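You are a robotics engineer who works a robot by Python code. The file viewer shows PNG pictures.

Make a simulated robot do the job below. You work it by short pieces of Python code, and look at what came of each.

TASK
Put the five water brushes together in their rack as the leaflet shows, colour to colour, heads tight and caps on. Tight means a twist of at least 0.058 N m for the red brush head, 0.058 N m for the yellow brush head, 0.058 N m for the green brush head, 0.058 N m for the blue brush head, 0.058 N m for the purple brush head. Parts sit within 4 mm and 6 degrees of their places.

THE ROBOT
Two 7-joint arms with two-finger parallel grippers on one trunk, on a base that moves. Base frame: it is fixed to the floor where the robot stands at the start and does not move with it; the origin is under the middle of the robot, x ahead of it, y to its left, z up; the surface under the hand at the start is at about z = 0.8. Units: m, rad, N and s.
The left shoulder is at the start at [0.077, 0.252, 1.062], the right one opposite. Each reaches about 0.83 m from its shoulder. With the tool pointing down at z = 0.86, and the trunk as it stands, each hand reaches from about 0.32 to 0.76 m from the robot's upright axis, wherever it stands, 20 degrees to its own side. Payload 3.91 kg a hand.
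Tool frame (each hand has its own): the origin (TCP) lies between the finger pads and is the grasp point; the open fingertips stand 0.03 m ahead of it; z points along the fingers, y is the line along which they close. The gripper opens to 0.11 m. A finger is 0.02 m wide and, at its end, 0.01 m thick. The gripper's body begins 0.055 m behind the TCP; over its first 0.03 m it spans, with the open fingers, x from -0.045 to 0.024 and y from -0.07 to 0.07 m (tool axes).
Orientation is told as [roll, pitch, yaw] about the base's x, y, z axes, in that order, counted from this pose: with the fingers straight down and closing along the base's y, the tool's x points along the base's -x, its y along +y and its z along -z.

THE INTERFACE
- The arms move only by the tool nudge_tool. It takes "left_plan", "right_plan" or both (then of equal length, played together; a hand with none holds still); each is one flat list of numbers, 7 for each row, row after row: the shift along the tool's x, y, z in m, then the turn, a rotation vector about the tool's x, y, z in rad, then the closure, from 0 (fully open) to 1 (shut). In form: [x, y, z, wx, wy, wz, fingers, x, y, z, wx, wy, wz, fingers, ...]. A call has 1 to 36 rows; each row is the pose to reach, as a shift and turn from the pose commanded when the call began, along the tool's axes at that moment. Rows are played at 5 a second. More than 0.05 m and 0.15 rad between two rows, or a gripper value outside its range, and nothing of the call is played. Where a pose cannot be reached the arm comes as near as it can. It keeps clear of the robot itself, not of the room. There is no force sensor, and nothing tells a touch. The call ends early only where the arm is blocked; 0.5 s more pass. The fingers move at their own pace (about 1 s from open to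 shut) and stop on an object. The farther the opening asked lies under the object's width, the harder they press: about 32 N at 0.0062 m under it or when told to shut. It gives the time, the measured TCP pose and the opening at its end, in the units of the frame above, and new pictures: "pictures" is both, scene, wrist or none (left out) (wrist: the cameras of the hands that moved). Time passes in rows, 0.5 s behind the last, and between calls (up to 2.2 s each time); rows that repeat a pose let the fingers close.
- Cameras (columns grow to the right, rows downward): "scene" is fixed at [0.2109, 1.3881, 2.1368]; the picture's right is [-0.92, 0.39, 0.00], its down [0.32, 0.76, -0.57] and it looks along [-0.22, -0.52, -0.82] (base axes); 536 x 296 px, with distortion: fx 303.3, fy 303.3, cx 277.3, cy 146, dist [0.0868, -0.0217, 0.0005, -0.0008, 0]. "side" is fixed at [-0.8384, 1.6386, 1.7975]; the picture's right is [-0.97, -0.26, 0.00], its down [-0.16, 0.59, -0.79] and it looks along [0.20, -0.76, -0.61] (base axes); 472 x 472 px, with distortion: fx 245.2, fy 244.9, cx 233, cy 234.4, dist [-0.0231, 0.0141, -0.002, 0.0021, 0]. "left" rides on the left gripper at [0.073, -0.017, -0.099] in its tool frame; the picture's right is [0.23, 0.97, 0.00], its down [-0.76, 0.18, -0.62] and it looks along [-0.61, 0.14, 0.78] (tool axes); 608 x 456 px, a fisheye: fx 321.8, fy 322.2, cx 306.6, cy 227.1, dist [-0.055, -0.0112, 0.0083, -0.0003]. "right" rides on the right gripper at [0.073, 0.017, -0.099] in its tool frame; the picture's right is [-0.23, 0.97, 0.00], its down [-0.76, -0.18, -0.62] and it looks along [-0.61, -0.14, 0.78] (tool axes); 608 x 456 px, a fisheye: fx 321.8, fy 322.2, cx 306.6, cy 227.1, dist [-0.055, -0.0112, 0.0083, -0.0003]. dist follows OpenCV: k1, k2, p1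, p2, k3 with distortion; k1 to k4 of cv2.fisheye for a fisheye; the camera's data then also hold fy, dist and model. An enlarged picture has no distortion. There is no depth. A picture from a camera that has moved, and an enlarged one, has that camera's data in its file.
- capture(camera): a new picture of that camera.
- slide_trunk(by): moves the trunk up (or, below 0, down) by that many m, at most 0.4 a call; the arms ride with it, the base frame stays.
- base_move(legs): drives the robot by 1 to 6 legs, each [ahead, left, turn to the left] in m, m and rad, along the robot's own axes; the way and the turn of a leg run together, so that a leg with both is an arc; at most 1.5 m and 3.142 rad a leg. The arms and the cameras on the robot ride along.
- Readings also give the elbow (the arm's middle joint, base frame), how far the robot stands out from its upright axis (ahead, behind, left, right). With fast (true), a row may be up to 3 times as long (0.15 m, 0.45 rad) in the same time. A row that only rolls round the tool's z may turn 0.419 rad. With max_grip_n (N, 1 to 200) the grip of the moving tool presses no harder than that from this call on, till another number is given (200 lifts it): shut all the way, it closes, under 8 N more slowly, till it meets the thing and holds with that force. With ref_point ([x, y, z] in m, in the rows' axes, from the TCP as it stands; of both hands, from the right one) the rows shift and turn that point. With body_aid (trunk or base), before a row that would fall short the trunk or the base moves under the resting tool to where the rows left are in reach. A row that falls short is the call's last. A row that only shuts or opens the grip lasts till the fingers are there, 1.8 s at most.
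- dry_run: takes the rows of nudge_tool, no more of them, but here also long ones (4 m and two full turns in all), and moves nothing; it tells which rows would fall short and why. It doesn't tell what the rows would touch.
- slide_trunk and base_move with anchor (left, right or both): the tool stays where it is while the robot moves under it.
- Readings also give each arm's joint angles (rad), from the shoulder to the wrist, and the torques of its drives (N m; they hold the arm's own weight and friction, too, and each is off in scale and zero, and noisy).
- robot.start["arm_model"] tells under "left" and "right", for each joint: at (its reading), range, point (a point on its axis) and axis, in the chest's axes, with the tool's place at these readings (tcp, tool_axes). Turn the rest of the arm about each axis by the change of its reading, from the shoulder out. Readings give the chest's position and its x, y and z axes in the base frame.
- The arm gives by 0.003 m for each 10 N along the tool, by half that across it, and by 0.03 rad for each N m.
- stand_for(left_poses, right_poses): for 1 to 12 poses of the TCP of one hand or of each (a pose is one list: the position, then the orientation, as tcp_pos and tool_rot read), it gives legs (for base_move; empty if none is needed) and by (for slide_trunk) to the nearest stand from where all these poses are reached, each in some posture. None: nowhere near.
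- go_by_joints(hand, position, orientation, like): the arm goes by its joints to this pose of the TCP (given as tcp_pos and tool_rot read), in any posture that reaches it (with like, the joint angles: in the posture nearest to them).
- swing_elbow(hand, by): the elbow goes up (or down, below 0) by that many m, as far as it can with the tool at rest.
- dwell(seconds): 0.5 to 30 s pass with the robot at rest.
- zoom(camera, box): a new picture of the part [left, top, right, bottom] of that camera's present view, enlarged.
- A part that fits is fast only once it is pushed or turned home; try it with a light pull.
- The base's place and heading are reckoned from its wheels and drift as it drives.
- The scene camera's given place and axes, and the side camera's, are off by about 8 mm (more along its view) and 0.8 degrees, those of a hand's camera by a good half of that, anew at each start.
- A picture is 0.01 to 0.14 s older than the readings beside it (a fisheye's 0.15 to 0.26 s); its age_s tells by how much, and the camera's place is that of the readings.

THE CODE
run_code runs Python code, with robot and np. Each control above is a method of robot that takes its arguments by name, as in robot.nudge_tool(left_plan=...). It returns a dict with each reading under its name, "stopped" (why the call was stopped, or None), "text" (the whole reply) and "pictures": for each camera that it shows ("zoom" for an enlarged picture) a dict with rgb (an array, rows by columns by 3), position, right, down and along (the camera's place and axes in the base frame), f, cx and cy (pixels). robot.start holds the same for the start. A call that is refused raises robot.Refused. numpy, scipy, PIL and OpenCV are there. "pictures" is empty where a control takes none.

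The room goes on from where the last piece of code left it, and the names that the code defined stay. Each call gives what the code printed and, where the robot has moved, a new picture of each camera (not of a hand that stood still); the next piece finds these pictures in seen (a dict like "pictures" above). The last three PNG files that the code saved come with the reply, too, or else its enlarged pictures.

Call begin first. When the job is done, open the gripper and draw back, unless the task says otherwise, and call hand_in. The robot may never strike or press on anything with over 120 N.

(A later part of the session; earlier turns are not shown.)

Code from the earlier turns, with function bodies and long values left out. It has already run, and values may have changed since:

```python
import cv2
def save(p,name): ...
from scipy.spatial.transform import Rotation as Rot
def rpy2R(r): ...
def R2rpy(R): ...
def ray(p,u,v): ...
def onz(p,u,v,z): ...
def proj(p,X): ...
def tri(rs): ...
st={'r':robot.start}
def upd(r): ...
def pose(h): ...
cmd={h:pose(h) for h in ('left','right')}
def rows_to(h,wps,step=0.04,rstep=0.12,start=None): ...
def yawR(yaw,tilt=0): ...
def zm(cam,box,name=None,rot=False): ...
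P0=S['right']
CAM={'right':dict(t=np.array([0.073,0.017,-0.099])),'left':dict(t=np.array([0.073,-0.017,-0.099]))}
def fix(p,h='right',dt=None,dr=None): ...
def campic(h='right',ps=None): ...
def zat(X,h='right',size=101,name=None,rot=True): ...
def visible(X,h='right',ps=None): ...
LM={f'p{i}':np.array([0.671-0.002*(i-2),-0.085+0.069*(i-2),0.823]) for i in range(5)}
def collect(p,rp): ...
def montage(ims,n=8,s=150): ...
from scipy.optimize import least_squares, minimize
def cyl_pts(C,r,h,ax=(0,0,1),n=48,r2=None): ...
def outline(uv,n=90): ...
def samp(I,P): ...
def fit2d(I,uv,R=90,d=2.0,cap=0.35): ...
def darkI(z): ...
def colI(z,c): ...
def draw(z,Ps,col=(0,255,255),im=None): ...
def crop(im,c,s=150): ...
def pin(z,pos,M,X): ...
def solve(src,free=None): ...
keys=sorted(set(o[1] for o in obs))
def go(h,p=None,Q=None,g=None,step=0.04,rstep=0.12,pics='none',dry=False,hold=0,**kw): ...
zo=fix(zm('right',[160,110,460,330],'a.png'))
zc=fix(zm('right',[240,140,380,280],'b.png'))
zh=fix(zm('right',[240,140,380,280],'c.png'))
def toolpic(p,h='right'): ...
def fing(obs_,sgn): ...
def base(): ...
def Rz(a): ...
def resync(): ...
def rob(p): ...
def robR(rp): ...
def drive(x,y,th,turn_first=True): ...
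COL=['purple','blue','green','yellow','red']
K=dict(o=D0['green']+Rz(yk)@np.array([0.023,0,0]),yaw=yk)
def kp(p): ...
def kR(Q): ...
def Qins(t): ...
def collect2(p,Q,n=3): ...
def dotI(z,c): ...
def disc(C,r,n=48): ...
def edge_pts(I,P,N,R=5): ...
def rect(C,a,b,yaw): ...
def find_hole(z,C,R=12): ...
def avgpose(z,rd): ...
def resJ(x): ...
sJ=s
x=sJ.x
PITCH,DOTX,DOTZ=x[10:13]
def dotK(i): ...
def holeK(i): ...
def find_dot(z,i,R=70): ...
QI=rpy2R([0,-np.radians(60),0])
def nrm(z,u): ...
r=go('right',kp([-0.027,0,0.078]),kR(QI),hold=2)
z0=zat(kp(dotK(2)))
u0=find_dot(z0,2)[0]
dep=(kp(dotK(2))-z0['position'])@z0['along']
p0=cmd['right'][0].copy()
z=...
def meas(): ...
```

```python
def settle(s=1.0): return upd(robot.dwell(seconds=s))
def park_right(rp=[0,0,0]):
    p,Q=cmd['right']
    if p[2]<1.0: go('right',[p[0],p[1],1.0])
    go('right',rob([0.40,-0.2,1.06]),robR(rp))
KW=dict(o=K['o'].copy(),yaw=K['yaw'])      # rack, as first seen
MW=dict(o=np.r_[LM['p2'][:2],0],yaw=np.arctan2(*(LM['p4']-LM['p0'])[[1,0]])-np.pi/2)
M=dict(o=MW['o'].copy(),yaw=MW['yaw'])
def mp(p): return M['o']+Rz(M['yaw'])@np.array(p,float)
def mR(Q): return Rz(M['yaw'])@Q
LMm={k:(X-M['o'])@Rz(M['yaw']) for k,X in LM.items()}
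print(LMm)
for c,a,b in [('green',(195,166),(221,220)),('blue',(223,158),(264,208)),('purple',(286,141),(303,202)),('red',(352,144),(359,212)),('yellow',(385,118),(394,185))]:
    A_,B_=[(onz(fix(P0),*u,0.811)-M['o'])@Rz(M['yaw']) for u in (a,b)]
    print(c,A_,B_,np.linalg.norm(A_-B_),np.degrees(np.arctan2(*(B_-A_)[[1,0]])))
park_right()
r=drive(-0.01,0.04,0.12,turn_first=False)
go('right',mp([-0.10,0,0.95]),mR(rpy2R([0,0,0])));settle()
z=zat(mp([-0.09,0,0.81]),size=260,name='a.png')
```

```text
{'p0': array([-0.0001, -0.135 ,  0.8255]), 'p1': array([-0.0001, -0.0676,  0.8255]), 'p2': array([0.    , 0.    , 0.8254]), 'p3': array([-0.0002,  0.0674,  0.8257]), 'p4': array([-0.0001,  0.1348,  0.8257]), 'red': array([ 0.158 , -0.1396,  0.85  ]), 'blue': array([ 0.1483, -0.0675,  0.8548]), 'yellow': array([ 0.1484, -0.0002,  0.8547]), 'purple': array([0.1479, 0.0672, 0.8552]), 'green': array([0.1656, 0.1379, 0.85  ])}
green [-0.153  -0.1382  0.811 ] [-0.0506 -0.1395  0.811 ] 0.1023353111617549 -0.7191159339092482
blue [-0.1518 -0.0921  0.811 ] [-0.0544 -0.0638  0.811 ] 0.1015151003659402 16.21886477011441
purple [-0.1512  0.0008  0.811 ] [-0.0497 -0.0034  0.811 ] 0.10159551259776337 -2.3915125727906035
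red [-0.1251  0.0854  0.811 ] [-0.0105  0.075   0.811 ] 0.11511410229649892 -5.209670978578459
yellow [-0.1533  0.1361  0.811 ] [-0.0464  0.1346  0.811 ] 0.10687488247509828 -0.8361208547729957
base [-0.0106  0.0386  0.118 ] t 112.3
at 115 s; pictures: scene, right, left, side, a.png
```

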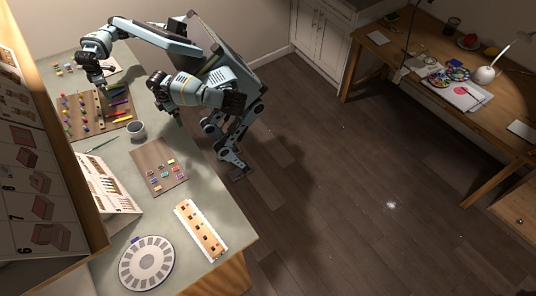

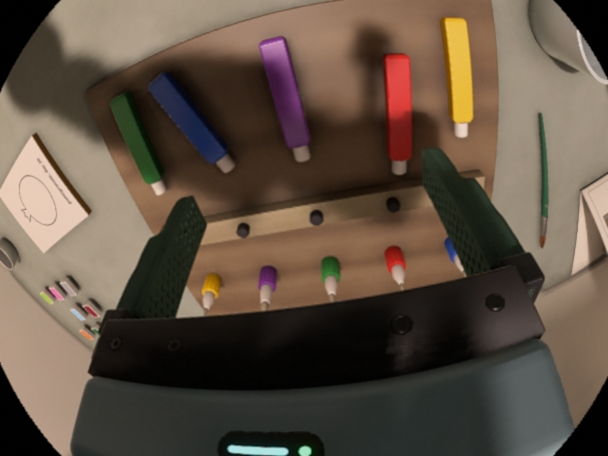

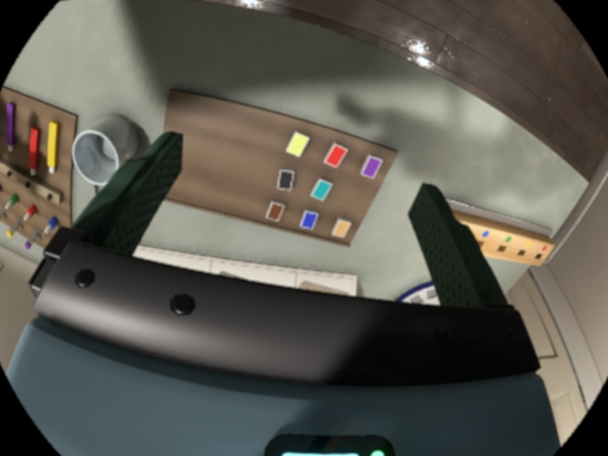

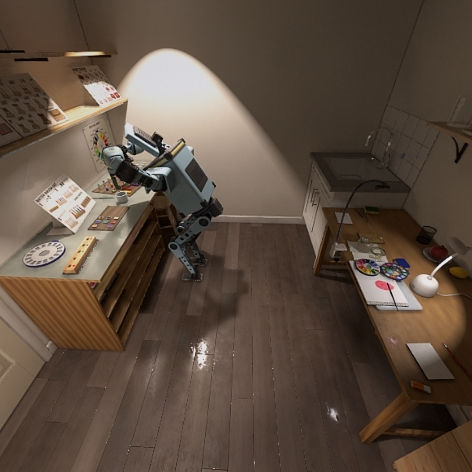

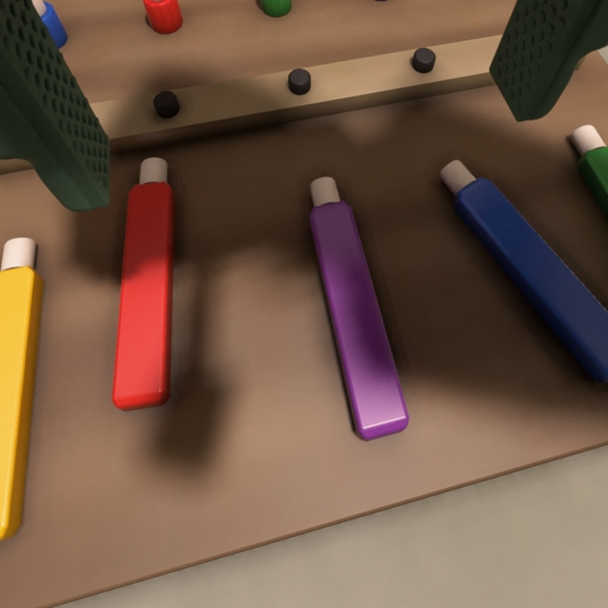

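```python
def fixavg(raw,h,rd):
    q=fix(raw,h); c=CAM[h]
    pt=(q['tcp']+rd[0])/2; Q=Rot.from_matrix([q['Q'],rd[1]]).mean().as_matrix()
    M2=Q@c['R0']@Rot.from_rotvec(c['dr']).as_matrix()
    q.update(position=pt+Q@(c['t0']+c['dt']),right=M2[:,0],down=M2[:,1],along=M2[:,2],Q=Q,tcp=pt); return q
def zat(X,h='right',size=101,name=None,rot=True):
    u,v=proj(campic(h),X)
    u=np.clip(u,size/2,608-size/2-1); v=np.clip(v,size/2,456-size/2-1)
    l,t=int(round(u-size/2)),int(round(v-size/2))
    return fixavg(zm(h,[l,t,l+size,t+size],name,rot),h,pose(h))
def loc_plugs(ids,R=150):
    A_=[];B_=[]
    for i in ids:
        X=mp(LMm[f'p{i}']); z=zat(X,size=130)
        s,scl,sc,P=fit2d(darkI(z),proj(z,cyl_pts(X,0.00585,0.0074)),R=R)
        A_.append(LMm[f'p{i}']); B_.append(onz(z,*(proj(z,X)+s),X[2])); print('plug',i,round(sc,2),round(scl,1),((B_[-1]-X)*1000).round(1))
    return A_,B_
def rigid(A_,B_):
    A_,B_=np.array(A_)[:,:2],np.array(B_)[:,:2]; a,b=A_-A_.mean(0),B_-B_.mean(0)
    yaw=np.arctan2(np.sum(a[:,0]*b[:,1]-a[:,1]*b[:,0]),np.sum(a*b)); o=B_.mean(0)-Rz(yaw)[:2,:2]@A_.mean(0)
    return o,yaw,np.abs(A_@Rz(yaw)[:2,:2].T+o-B_).max()
o,yaw,e=rigid(*loc_plugs([1,2,3])); print(o-M['o'][:2],np.degrees(yaw-M['yaw']),e); M['o'][:2]=o; M['yaw']=yaw
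bv=[]
for p,rp in [([-0.07,0,0.93],[0,0,0]),([-0.16,0,0.91],[0,-0.5,0]),([-0.10,-0.03,0.93],[0,0,-1.4]),([-0.10,-0.08,0.91],[0.6,0,-0.2])]:
    go('right',mp(p),mR(rpy2R(rp)));settle()
    bv.append(zat(mp([-0.10,0,0.811]),size=190))
go('right',mp([-0.08,0,0.95]),mR(rpy2R([0,0,0])))
save(montage([z['rgb'] for z in bv],2,608),'a.png')
```

```text
plug 1 0.97 2.1 [-10.5 -13.6   0. ]
plug 2 0.98 1.3 [ -9.9 -13.8   0. ]
plug 3 0.96 -0.9 [ -9.6 -13.9   0. ]
[-0.01   -0.0138] -0.40355987694068224 0.0001722045727099164
at 128 s; pictures: scene, right, side, a.png
```

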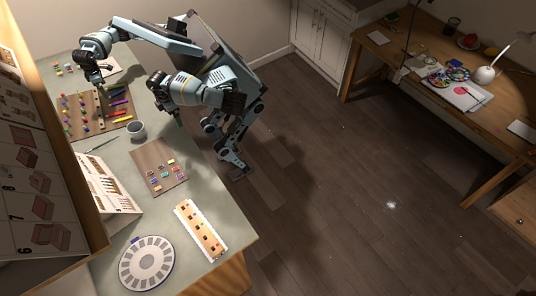

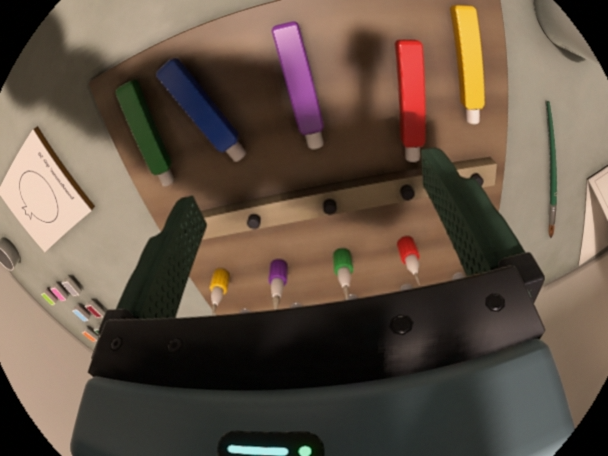

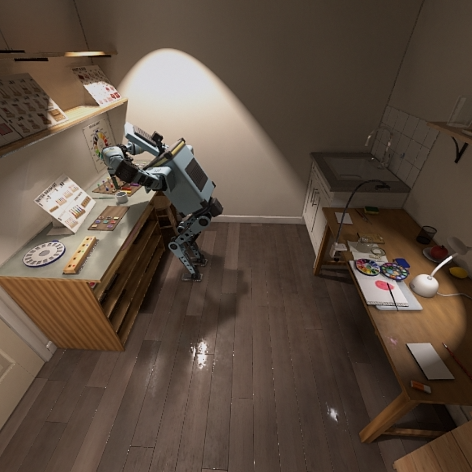

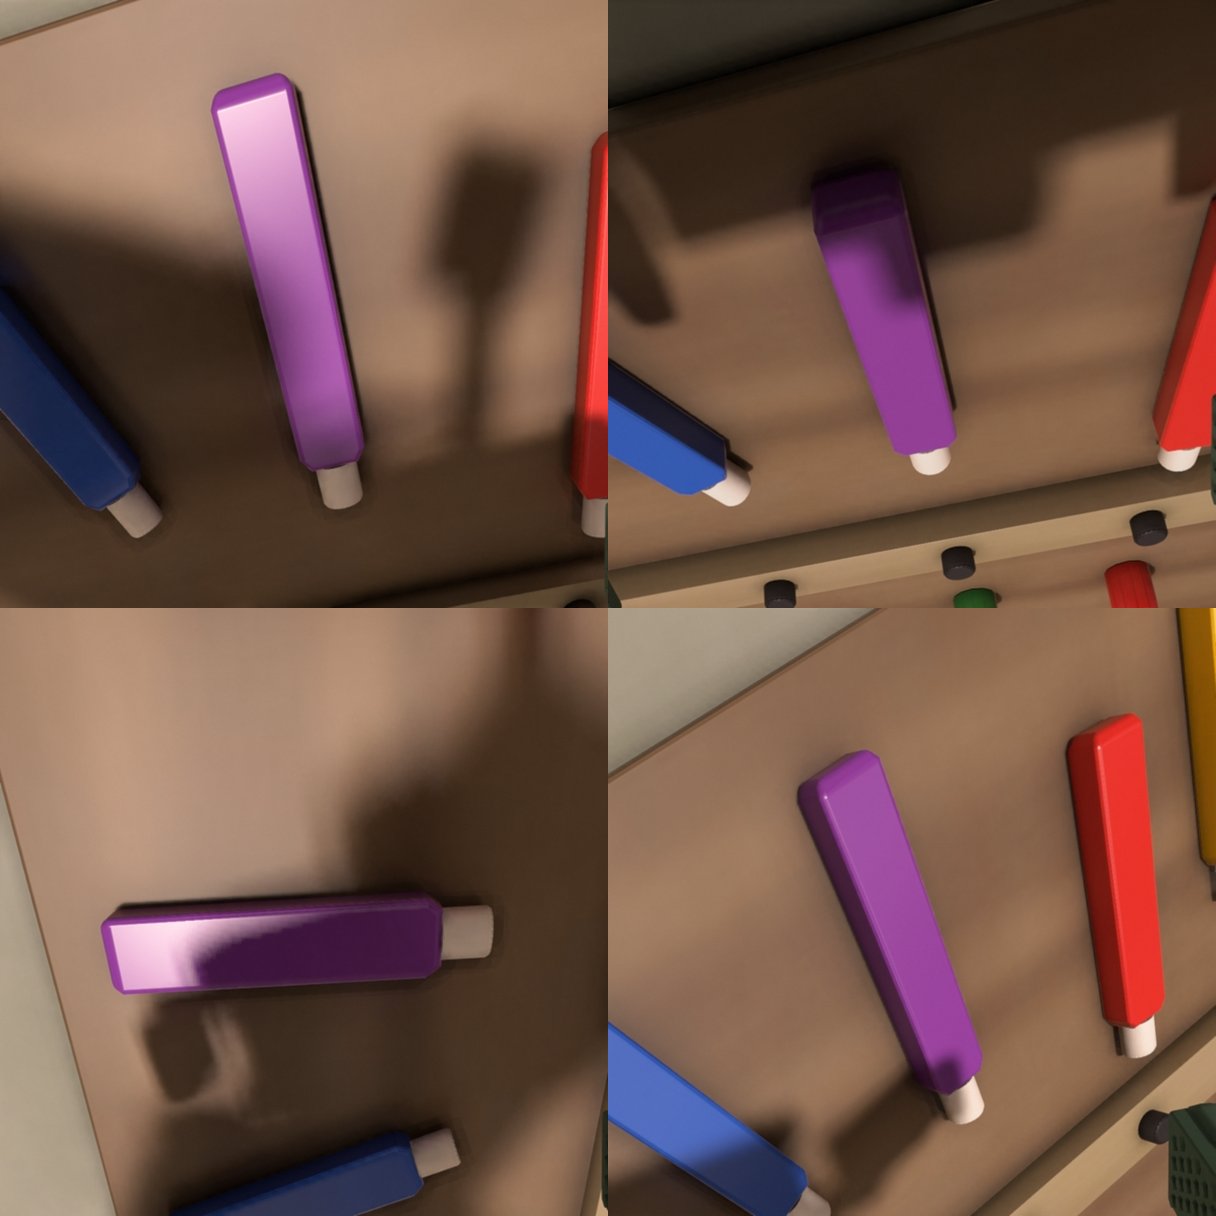

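```python
def rrect(w,h,rc,n=5):
    P=[]
    for k,(sx,sy) in enumerate([(1,1),(-1,1),(-1,-1),(1,-1)]):
        a=np.linspace(0,np.pi/2,n)+k*np.pi/2
        P.append(np.stack([sx*(w/2-rc)+rc*np.cos(a),sy*(h/2-rc)+rc*np.sin(a)],1))
    return np.vstack(P)
def barrel_pts(w,h,L,rc=0.002,cb=0.0015,ct=0.003):
    """barrel frame: z along the axis from the foot, y wide, x thin"""
    P=[]
    for s,ins,insx in [(0,cb,cb),(cb*0.3,cb*0.3,cb*0.3),(cb,0,0),(L-ct,0,0),(L,ct*0.75,0.0005)]:
        q=rrect(h-2*insx,w-2*ins,rc); P.append(np.c_[q,np.full(len(q),s)])
    return np.vstack(P)
def lyingR(yaw): return Rz(yaw)@np.array([[0,0,1.],[0,1,0],[-1,0,0]])   # barrel z -> ahead, x -> down
def chroma(z,c):
    a=cv2.GaussianBlur(z['rgb'].astype(np.float32),(0,0),0.6)+6; R,G,B=[np.log(a[...,i]) for i in range(3)]
    return {'red':R-G,'yellow':(G-B),'green':G-R,'blue':B-R,'purple':B-G}[c]
def hullsd(uv,E):
    H=cv2.convexHull(uv.astype(np.float32),returnPoints=False)[:,0]; H=uv[H]; T=np.roll(H,-1,0)-H; ok=np.linalg.norm(T,axis=1)>1e-6; H,T=H[ok],T[ok]
    N=np.stack([T[:,1],-T[:,0]],1); N/=np.linalg.norm(N,axis=1)[:,None]
    if np.mean(np.sum(N*(H-H.mean(0)),1))<0: N=-N
    return (E@N.T-np.sum(N*H,1)).max(1)
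def pj(z,X):
    X=np.atleast_2d(X)-z['position']; d=X@z['along']
    return np.stack([z['f']*(X@z['right'])/d+z['cx'],z['f']*(X@z['down'])/d+z['cy']],1)
def silfit(model,x0,zs,Is,prior=None,Rs=(14,7,4,3),n=160,mask=None,gmin=0.04):
    """model(x,k)-> points for picture k.  prior: sigmas of x about x0"""
    x=np.array(x0,float)
    for R in Rs:
        Es=[]
        for k,(z,I) in enumerate(zip(zs,Is)):
            P,N=outline(pj(z,model(x,k)),n); E,g=edge_pts(I,P,N,R)
            ok=(g>gmin)&(P.min(1)>R+2)&(P.max(1)<606-R)
            if mask is not None: ok&=mask(x,k,P)
            Es.append(E[ok])
        def res(y):
            r=[hullsd(pj(z,model(y,k)),E) for k,(z,E) in enumerate(zip(zs,Es))]
            return np.concatenate(r+([(y-x0)/np.array(prior)] if prior is not None else []))
        s=least_squares(res,x,loss='soft_l1' if R>5 else 'cauchy',f_scale=1.0 if R>5 else 0.6,x_scale=0.001,diff_step=None,max_nfev=40); x=s.x
    m=sum(len(E) for E in Es)
    return x,float(np.median(np.abs(s.fun[:m]))),Es
def show_fit(z,pts,E=None,im=None):
    im=draw(z,[outline(pj(z,pts),200)[0]],im=im)
    if E is not None:
        for e in E: im[int(round(e[1])),int(round(e[0]))]=(255,255,0)
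    return im
def bm(x,k): return barrel_pts(*x[4:9])@lyingR(x[3]).T+x[:3]+x[9+3*k:12+3*k]
x0=np.r_[mp([-0.151,0.0008,0.811]),M['yaw']-0.04,0.019,0.013,0.09,0.002,0.0015,np.zeros(12)]
x,e,Es=silfit(bm,x0,bv,[chroma(z,'purple') for z in bv],prior=[1]*7+[0.001]*2+[0.0004]*12,Rs=(30,14,7,4,3))
print((x[:3]-M['o'])@Rz(M['yaw']),np.degrees(x[3]-M['yaw']),x[4:]*1000,e)
save(montage([show_fit(z,bm(x,k),Es[k]) for k,z in enumerate(bv)],2,608),'a.png')
xb=x
```

```text
[-0.1521  0.      0.8161] -0.06610852575443572 [18.1929 13.2832 86.1174  1.1686  2.8778 -1.7512 -0.033   0.0461 -0.0241 -0.7891 -2.5004 -0.0612  0.7512  1.8765  0.1718  0.0301 -1.0565] 0.29392247999781773
at 128 s; pictures: a.png
```

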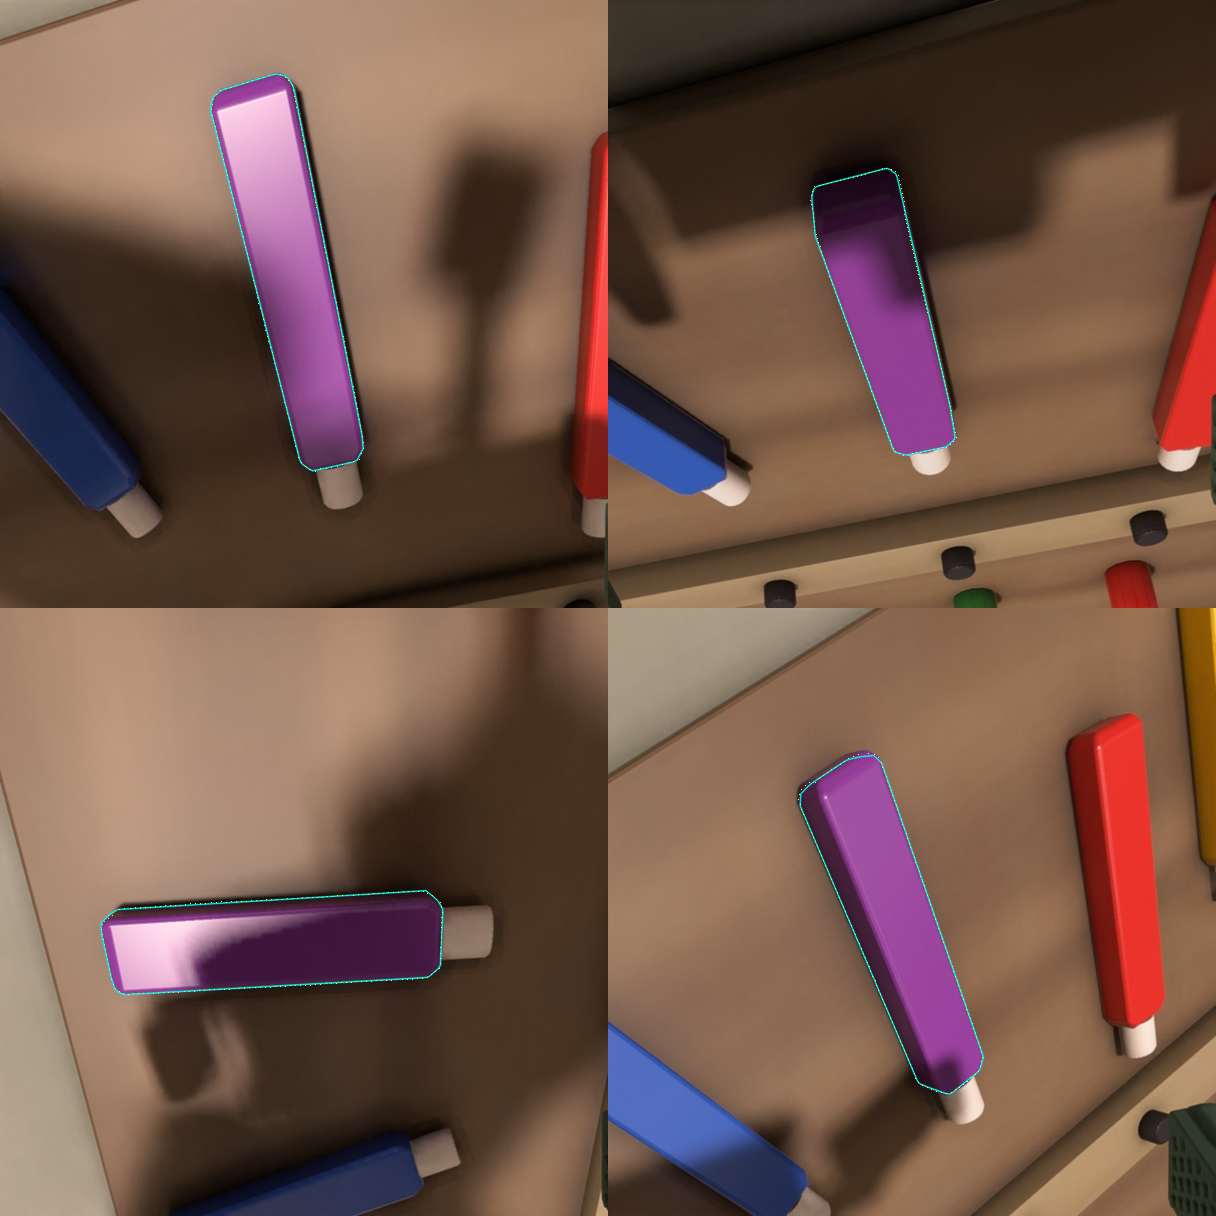

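```python
x0=np.r_[xb[:2],0.811,xb[3],0.019,0.013,0.088,0.002,0.002,np.zeros(12)]
x,e,Es=silfit(bm,x0,bv,[chroma(z,'purple') for z in bv],prior=[1]*7+[0.001]*2+[0.00006]*12,Rs=(20,14,7,7,4,3))
print((x[:3]-M['o'])@Rz(M['yaw']),np.degrees(x[3]-M['yaw']),x[4:]*1000,e)
xb=x
def greyI(z):
    a=z['rgb'].astype(float)+6; return np.log(a[...,1])+0.5*np.log(a[...,2])
def nm(x,k): return cyl_pts(x[:3],x[3],x[4],ax=lyingR(xb[3])[:,2])
ax=lyingR(xb[3])[:,2]
def tipmask(x,k,P):
    c=pj(bv[k],x[:3]-ax*0.002)[0]; d=pj(bv[k],x[:3]+ax*0.01)[0]-c; return (P-c)@d>0
def nm(x,k): return cyl_pts(x[:3]-ax*0.007,x[3],0.014,ax=ax)
xn,e,En=silfit(nm,np.r_[xb[:3]+ax*0.102,0.006],bv,[greyI(z) for z in bv],mask=lambda x,k,P:tipmask(np.r_[x[:3]-ax*0.005],k,P))
print('neck tip',(xn[:3]-xb[:3])@lyingR(xb[3])*1000,xn,e)
save(montage([show_fit(z,nm(xn,k),En[k],im=show_fit(z,bm(x,k),Es[k])) for k,z in enumerate(bv)],2,608),'a.png')
```

```text
[-0.1509 -0.001   0.8082] -0.06287045180938286 [18.8764 13.764  89.3194  1.2264  2.9573 -3.1759  0.3528  0.0033  3.3355 -0.3388 -0.     -3.4157 -0.0002  1.9967  0.0003  4.9078 -0.0039] 0.29126103524214386
neck tip [-6.7945  0.996  98.3498] [ 0.6036 -0.1004  0.815   0.0061] 0.5866670086933254
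at 128 s; pictures: a.png
```

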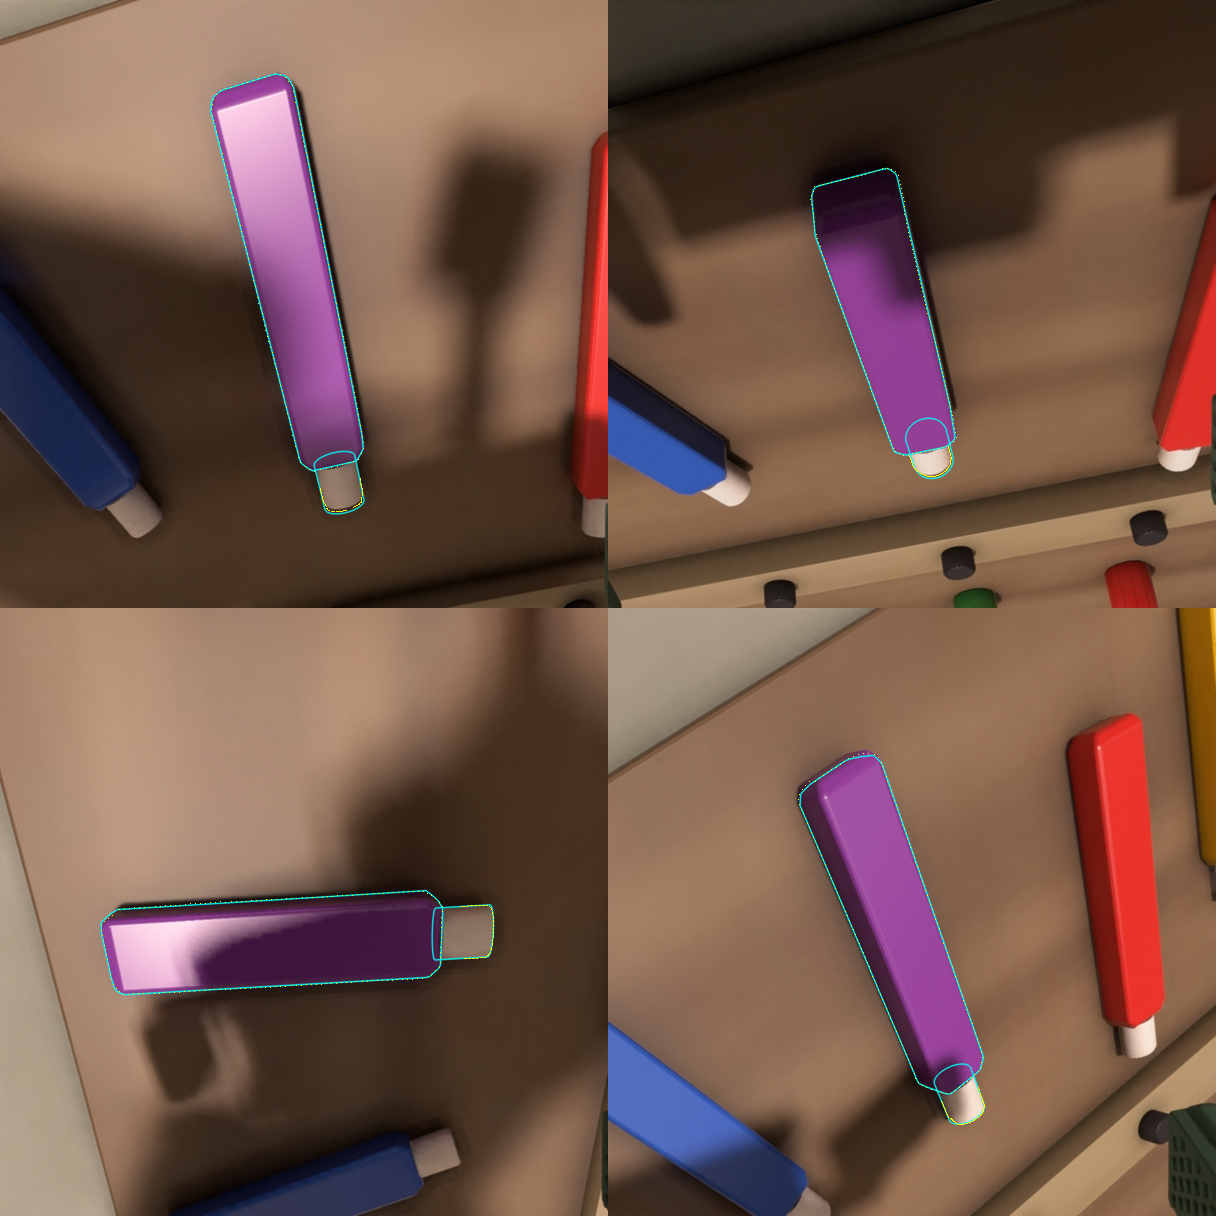

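```python
def silfit(model,x0,zs,Is,prior=None,Rs=(14,7,4,3),n=160,mask=None,gmin=0.04,xp=None):
    x=np.array(x0,float); xp=np.array(x0 if xp is None else xp,float)
    for R in Rs:
        Es=[]
        for k,(z,I) in enumerate(zip(zs,Is)):
            P,N=outline(pj(z,model(x,k)),n); E,g=edge_pts(I,P,N,R)
            ok=(g>gmin)&(P.min(1)>R+2)&(P.max(1)<606-R)
            if mask is not None: ok&=mask(x,k,P)
            Es.append(E[ok])
        c=max(0.6,R/5)
        def res(y,raw=False):
            r=np.concatenate([hullsd(pj(z,model(y,k)),E) for k,(z,E) in enumerate(zip(zs,Es))])
            if raw: return r
            r=np.sign(r)*c*np.sqrt(np.log1p((r/c)**2))
            return np.r_[r,(y-xp)/np.array(prior)] if prior is not None else r
        s=least_squares(lambda d:res(x+d*0.001),np.zeros(len(x)),jac='3-point',max_nfev=40); x=x+s.x*0.001
    return x,float(np.median(np.abs(res(x,True)))),Es
x0=np.r_[xb[:2],0.814,xb[3],0.0185,0.013,0.087,0.0012,0.0029,np.zeros(12)]
x,e,Es=silfit(bm,x0,bv,[chroma(z,'purple') for z in bv],prior=[1]*7+[0.001]*2+[0.0002]*12,Rs=(20,14,7,7,4,3))
print((x[:3]-M['o'])@Rz(M['yaw']),np.degrees(x[3]-M['yaw']),x[4:]*1000,e)
xb=x; ax=lyingR(xb[3])[:,2]
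def nm(x,k): return cyl_pts(x[:3]-ax*0.007,x[3],0.014,ax=ax)+xb[9+3*k:12+3*k]
xn,e,En=silfit(nm,np.r_[xb[:3]+ax*0.099,0.006],bv,[greyI(z) for z in bv],mask=lambda x,k,P:tipmask(np.r_[x[:3]-ax*0.005],k,P))
print('neck tip',(xn[:3]-xb[:3])@lyingR(xb[3])*1000,xn,e)
save(montage([show_fit(z,nm(xn,k),En[k],im=show_fit(z,bm(x,k),Es[k])) for k,z in enumerate(bv)],2,608),'a.png')
```

```text
[-0.1535 -0.      0.8146] -0.0874344146616054 [18.3742 11.7688 87.6572  0.3542  3.3742 -0.4389 -0.0287 -0.1811 -0.1332 -0.4161 -0.2463  0.1815  0.1887  0.2113  0.3907  0.256   0.2161] 0.3488379373158068
neck tip [  0.3042  -0.0351 100.8568] [ 0.6036 -0.1005  0.8143  0.006 ] 0.4526344451460034
at 128 s; pictures: a.png
```

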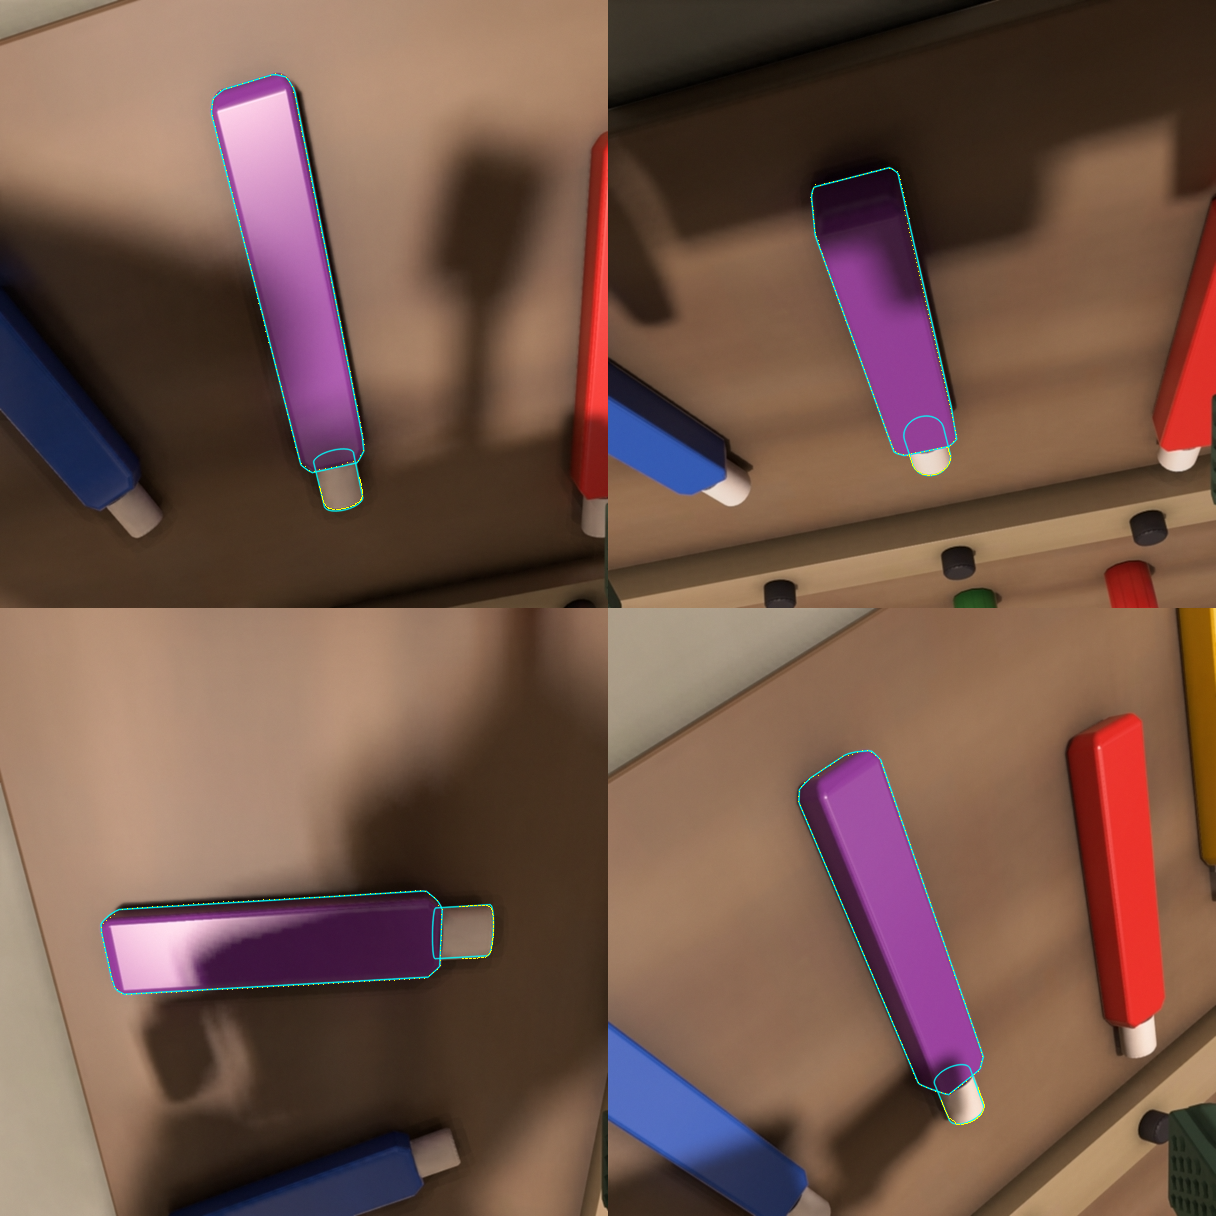

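```python
BW,BH,BL,BRC,BCB=0.0188,0.0128,0.0877,0.0015,0.003; BZ=0.8145
BP=barrel_pts(BW,BH,BL,BRC,BCB)
BAR={'purple':(-0.1535,0.0,-0.1),'green':(-0.1545,-0.1385,0),'blue':(-0.1535,-0.093,17),'red':(-0.128,0.085,-4),'yellow':(-0.155,0.135,0)}
TILT=np.radians(30); SG=0.060
def G(w): return float(np.clip(1-w/0.11,0,1))
def grasp_of(foot,yaw):
    Q=rpy2R([0,TILT,yaw]); return foot+lyingR(yaw)[:,2]*SG-Q[:,2]*0.031,Q
def see_barrel(c,foot,yaw,full=False,Rs=(30,14,7,4,3),name='a.png'):
    ax=lyingR(yaw)[:,2]; z=zat(foot+ax*(0.044 if full else 0.03),size=220 if full else 170)
    mod=lambda x,k: BP@lyingR(x[2]).T+np.r_[x[:2],BZ]
    def mask(x,k,P):
        if full: return np.ones(len(P),bool)
        a=lyingR(x[2])[:,2]; f=np.r_[x[:2],BZ]; u=pj(z,[f,f+a*0.04]); return (P-u[1])@(u[1]-u[0])<0
    x,e,Es=silfit(mod,np.r_[foot[:2],yaw],[z],[chroma(z,c)],Rs=Rs,mask=mask,n=240)
    save(show_fit(z,mod(x,0),Es[0]),name)
    print(c,'foot shift',((x[:2]-foot[:2])*1000).round(1),'yaw',round(np.degrees(x[2]-yaw),2),'fit',round(e,2),len(Es[0]))
    return np.r_[x[:2],BZ],x[2],z,e
def correct(h,z,pt,Qt=None,gain=1.0):
    """move so that the tool, as it stood in picture z, comes to pt,Qt"""
    p,Q=cmd[h]; Qn=Q if Qt is None else Qt@z['Q'].T@Q
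    return p+gain*(pt-z['tcp']),Qn
c='purple'
foot=mp([*BAR[c][:2],BZ]); yaw=M['yaw']+np.radians(BAR[c][2])
pg,Qg=grasp_of(foot,yaw)
print(go('right',pg,Qg,dry=True))
go('right',pg+[0,0,0.07],Qg,g=G(0.036)); go('right',pg+[0,0,0.03],Qg); settle()
foot,yaw,z,e=see_barrel(c,foot,yaw); pg,Qg=grasp_of(foot,yaw)
print((pg-z['tcp'])*1000, st['r']['right_joint angles'])
zm('scene',[80,60,150,130],'b.png');
```

```text
every row is in reach
purple foot shift [-0.6  0.5] yaw -0.0 fit 0.31 116
[  0.2924   1.3239 -27.086 ] [2.101, 0.421, -1.681, 1.005, -1.187, 1.868, -2.429]
at 131 s; pictures: scene, right, side, a.png, b.png
```

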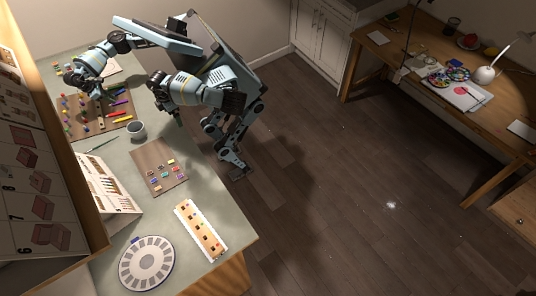

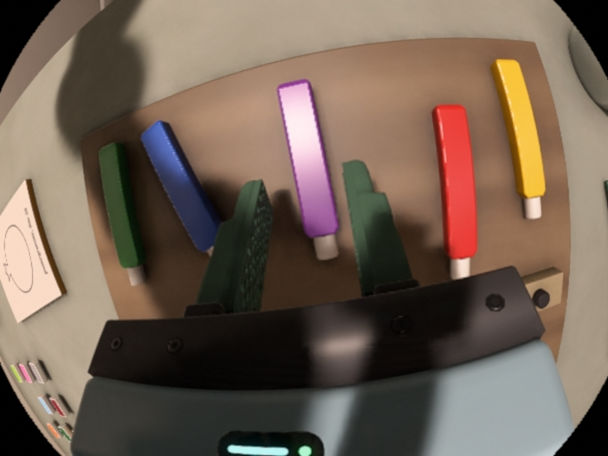

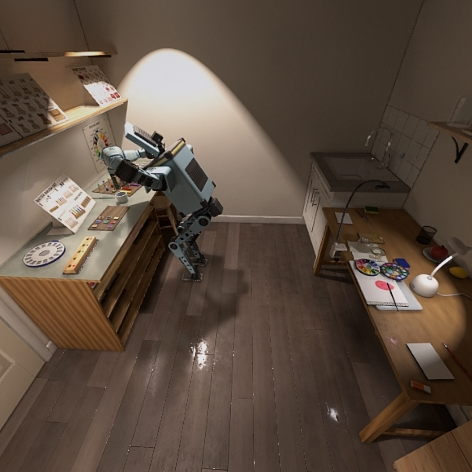

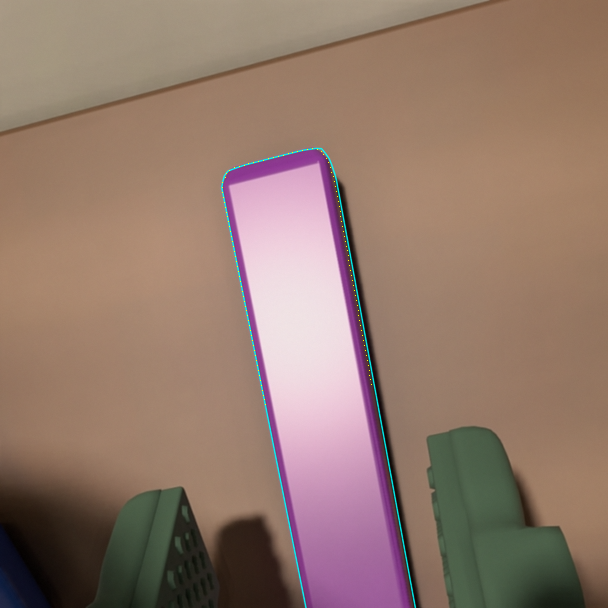

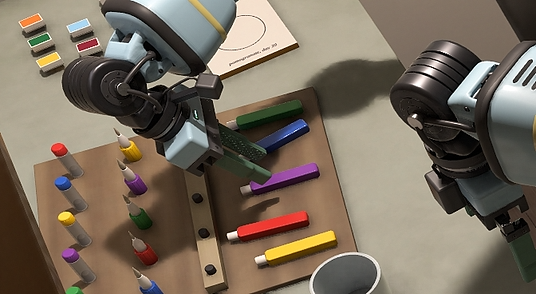

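```python
p,Q=correct('right',z,pg+[0,0,0.005],Qg); go('right',p,Q,step=0.01); settle()
foot,yaw,z,e=see_barrel(c,foot,yaw,Rs=(14,7,4,3)); pg,Qg=grasp_of(foot,yaw); print((pg-z['tcp'])*1000)
p,Q=correct('right',z,pg,Qg); go('right',p,Q,step=0.003); settle()
foot,yaw,z,e=see_barrel(c,foot,yaw,Rs=(14,7,4,3)); pg,Qg=grasp_of(foot,yaw); print((pg-z['tcp'])*1000, Rot.from_matrix(z['Q'].T@Qg).as_rotvec())
r=go('right',g=1.0,max_grip_n=20); settle(); print('width',st['r']['right_grip_width'])
foot,yaw,zg,e=see_barrel(c,foot,yaw,Rs=(14,7,4,3),name='b.png')
HB=dict(t=zg['Q'].T@(foot-zg['tcp']),R=zg['Q'].T@lyingR(yaw)); print(HB)
go('right',cmd['right'][0]+[0,0,0.05],step=0.015); settle(); print('width',st['r']['right_grip_width'])
z=zat(pose('right')[0]+pose('right')[1]@(HB['t']+HB['R'][:,2]*0.03),size=170); zt=toolpic(z)
save(show_fit(zt,BP@HB['R'].T+HB['t']),'c.png')
```

```text
purple foot shift [-0.5 -0.8] yaw 0.16 fit 0.31 114
[-1.3824  0.1901 -6.4295]
purple foot shift [ 0.5 -0.1] yaw -0.0 fit 0.31 112
[ 0.664   0.6065 -0.7028] [ 0.0026  0.0009 -0.    ]
width 0.0177
purple foot shift [-0.  0.] yaw -0.02 fit 0.28 115
{'t': array([0.0511, 0.0004, 0.0612]), 'R': array([[-0.4993, -0.0002, -0.8664],
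       [-0.0023,  1.    ,  0.001 ],
       [ 0.8664,  0.0025, -0.4993]])}
width 0.0177
at 139 s; pictures: scene, right, side, a.png, b.png, c.png
```

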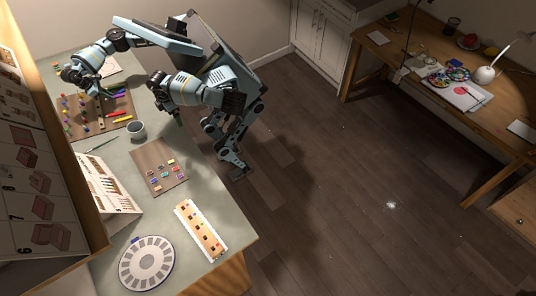

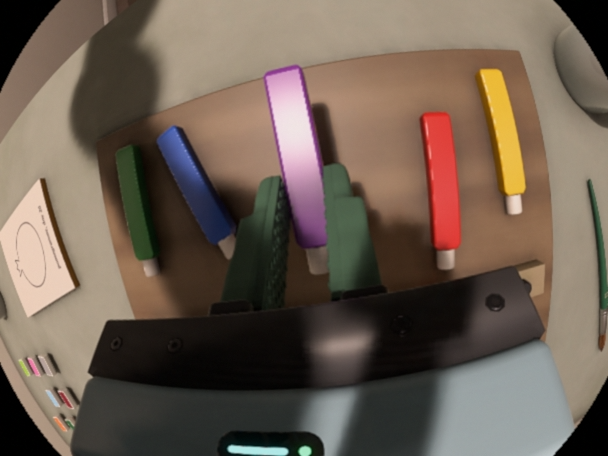

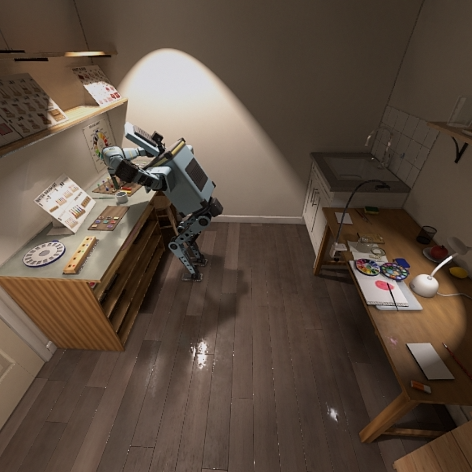

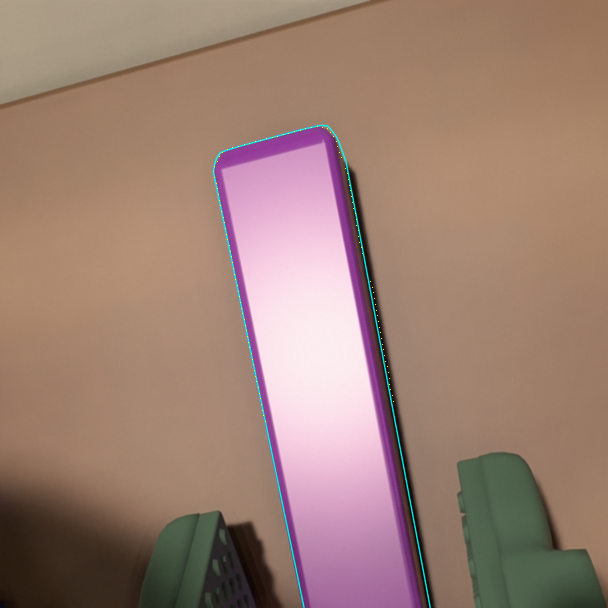

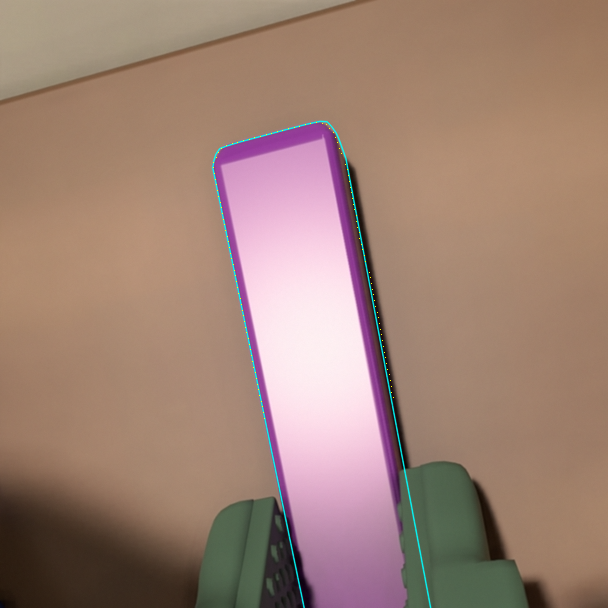

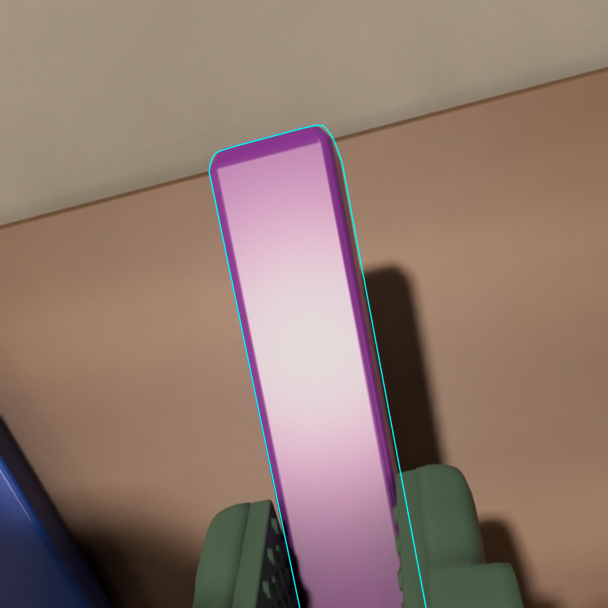

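```python
def comp(F,W,x,y,th):
    """a stand given in the first world frame, in today's odometry, by the landmark frame F (first seen as W)"""
    d=F['yaw']-W['yaw']; p=F['o']+Rz(d)@(np.array([x,y,0])-W['o']); return p[0],p[1],th+d
def carry_over(F,W,F2,W2):
    d=F['yaw']-W['yaw']; o=F['o']+Rz(d)@(W2['o']-W['o']); F2['o']=np.r_[o[:2],W2['o'][2]]; F2['yaw']=W2['yaw']+d
SB=(-0.245,0.80,0.305); SA=(0.0,0.05,0.12)
def to_rack(rp=[0,0,0]):
    park_right(rp); carry_over(M,MW,K,KW); drive(*comp(M,MW,*SB))
def loc_rack(ids=(0,4),R=160):
    A_=[];B_=[]
    for i in ids:
        z=zat(kp(dotK(i)),size=130); u,r_,sc,X,E=find_dot(z,i,R=R); A_.append(dotK(i)); B_.append(X)
        print('dot',i,round(sc,2),round(r_*1000,2),((X-kp(dotK(i)))*1000).round(1))
        assert sc>0.8 and abs(r_-0.00685)<0.0005
    o,yaw,e=rigid(A_,B_); assert e<0.002
    K['o'][:2]=o; K['yaw']=yaw; print('rack',K['o'],round(np.degrees(yaw),2),round(e*1000,2))
to_rack()
go('right',kp([-0.02,0,0.17]),kR(rpy2R([0,0,0]))); settle()
print([visible(kp(dotK(i))) for i in range(5)])
loc_rack((0,3,4))
QL=rpy2R([0,-np.radians(40),-np.pi/2])
print(go('left',kp([0.017,0.28,0.10]),kR(QL),dry=True), Rz(-K['yaw'])@(campic('left',(kp([0.017,0.28,0.10]),kR(QL)))['position']-K['o']))
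```

```text
base [-0.2618  0.7989  0.3   ] t 151.3
[True, True, True, True, True]
dot 0 1.0 6.86 [ 2.8 -7.4  0. ]
dot 3 0.99 6.85 [ 4.3 -6.3  0. ]
dot 4 1.0 6.81 [ 4.8 -5.9  0. ]
rack [0.3317 0.8077 0.8379] 16.74 0.48
every row is in reach [-0.0015  0.4003  0.1281]
at 154 s; pictures: scene, right, left, side, 316_zoom.png, 317_zoom.png, 318_zoom.png
```

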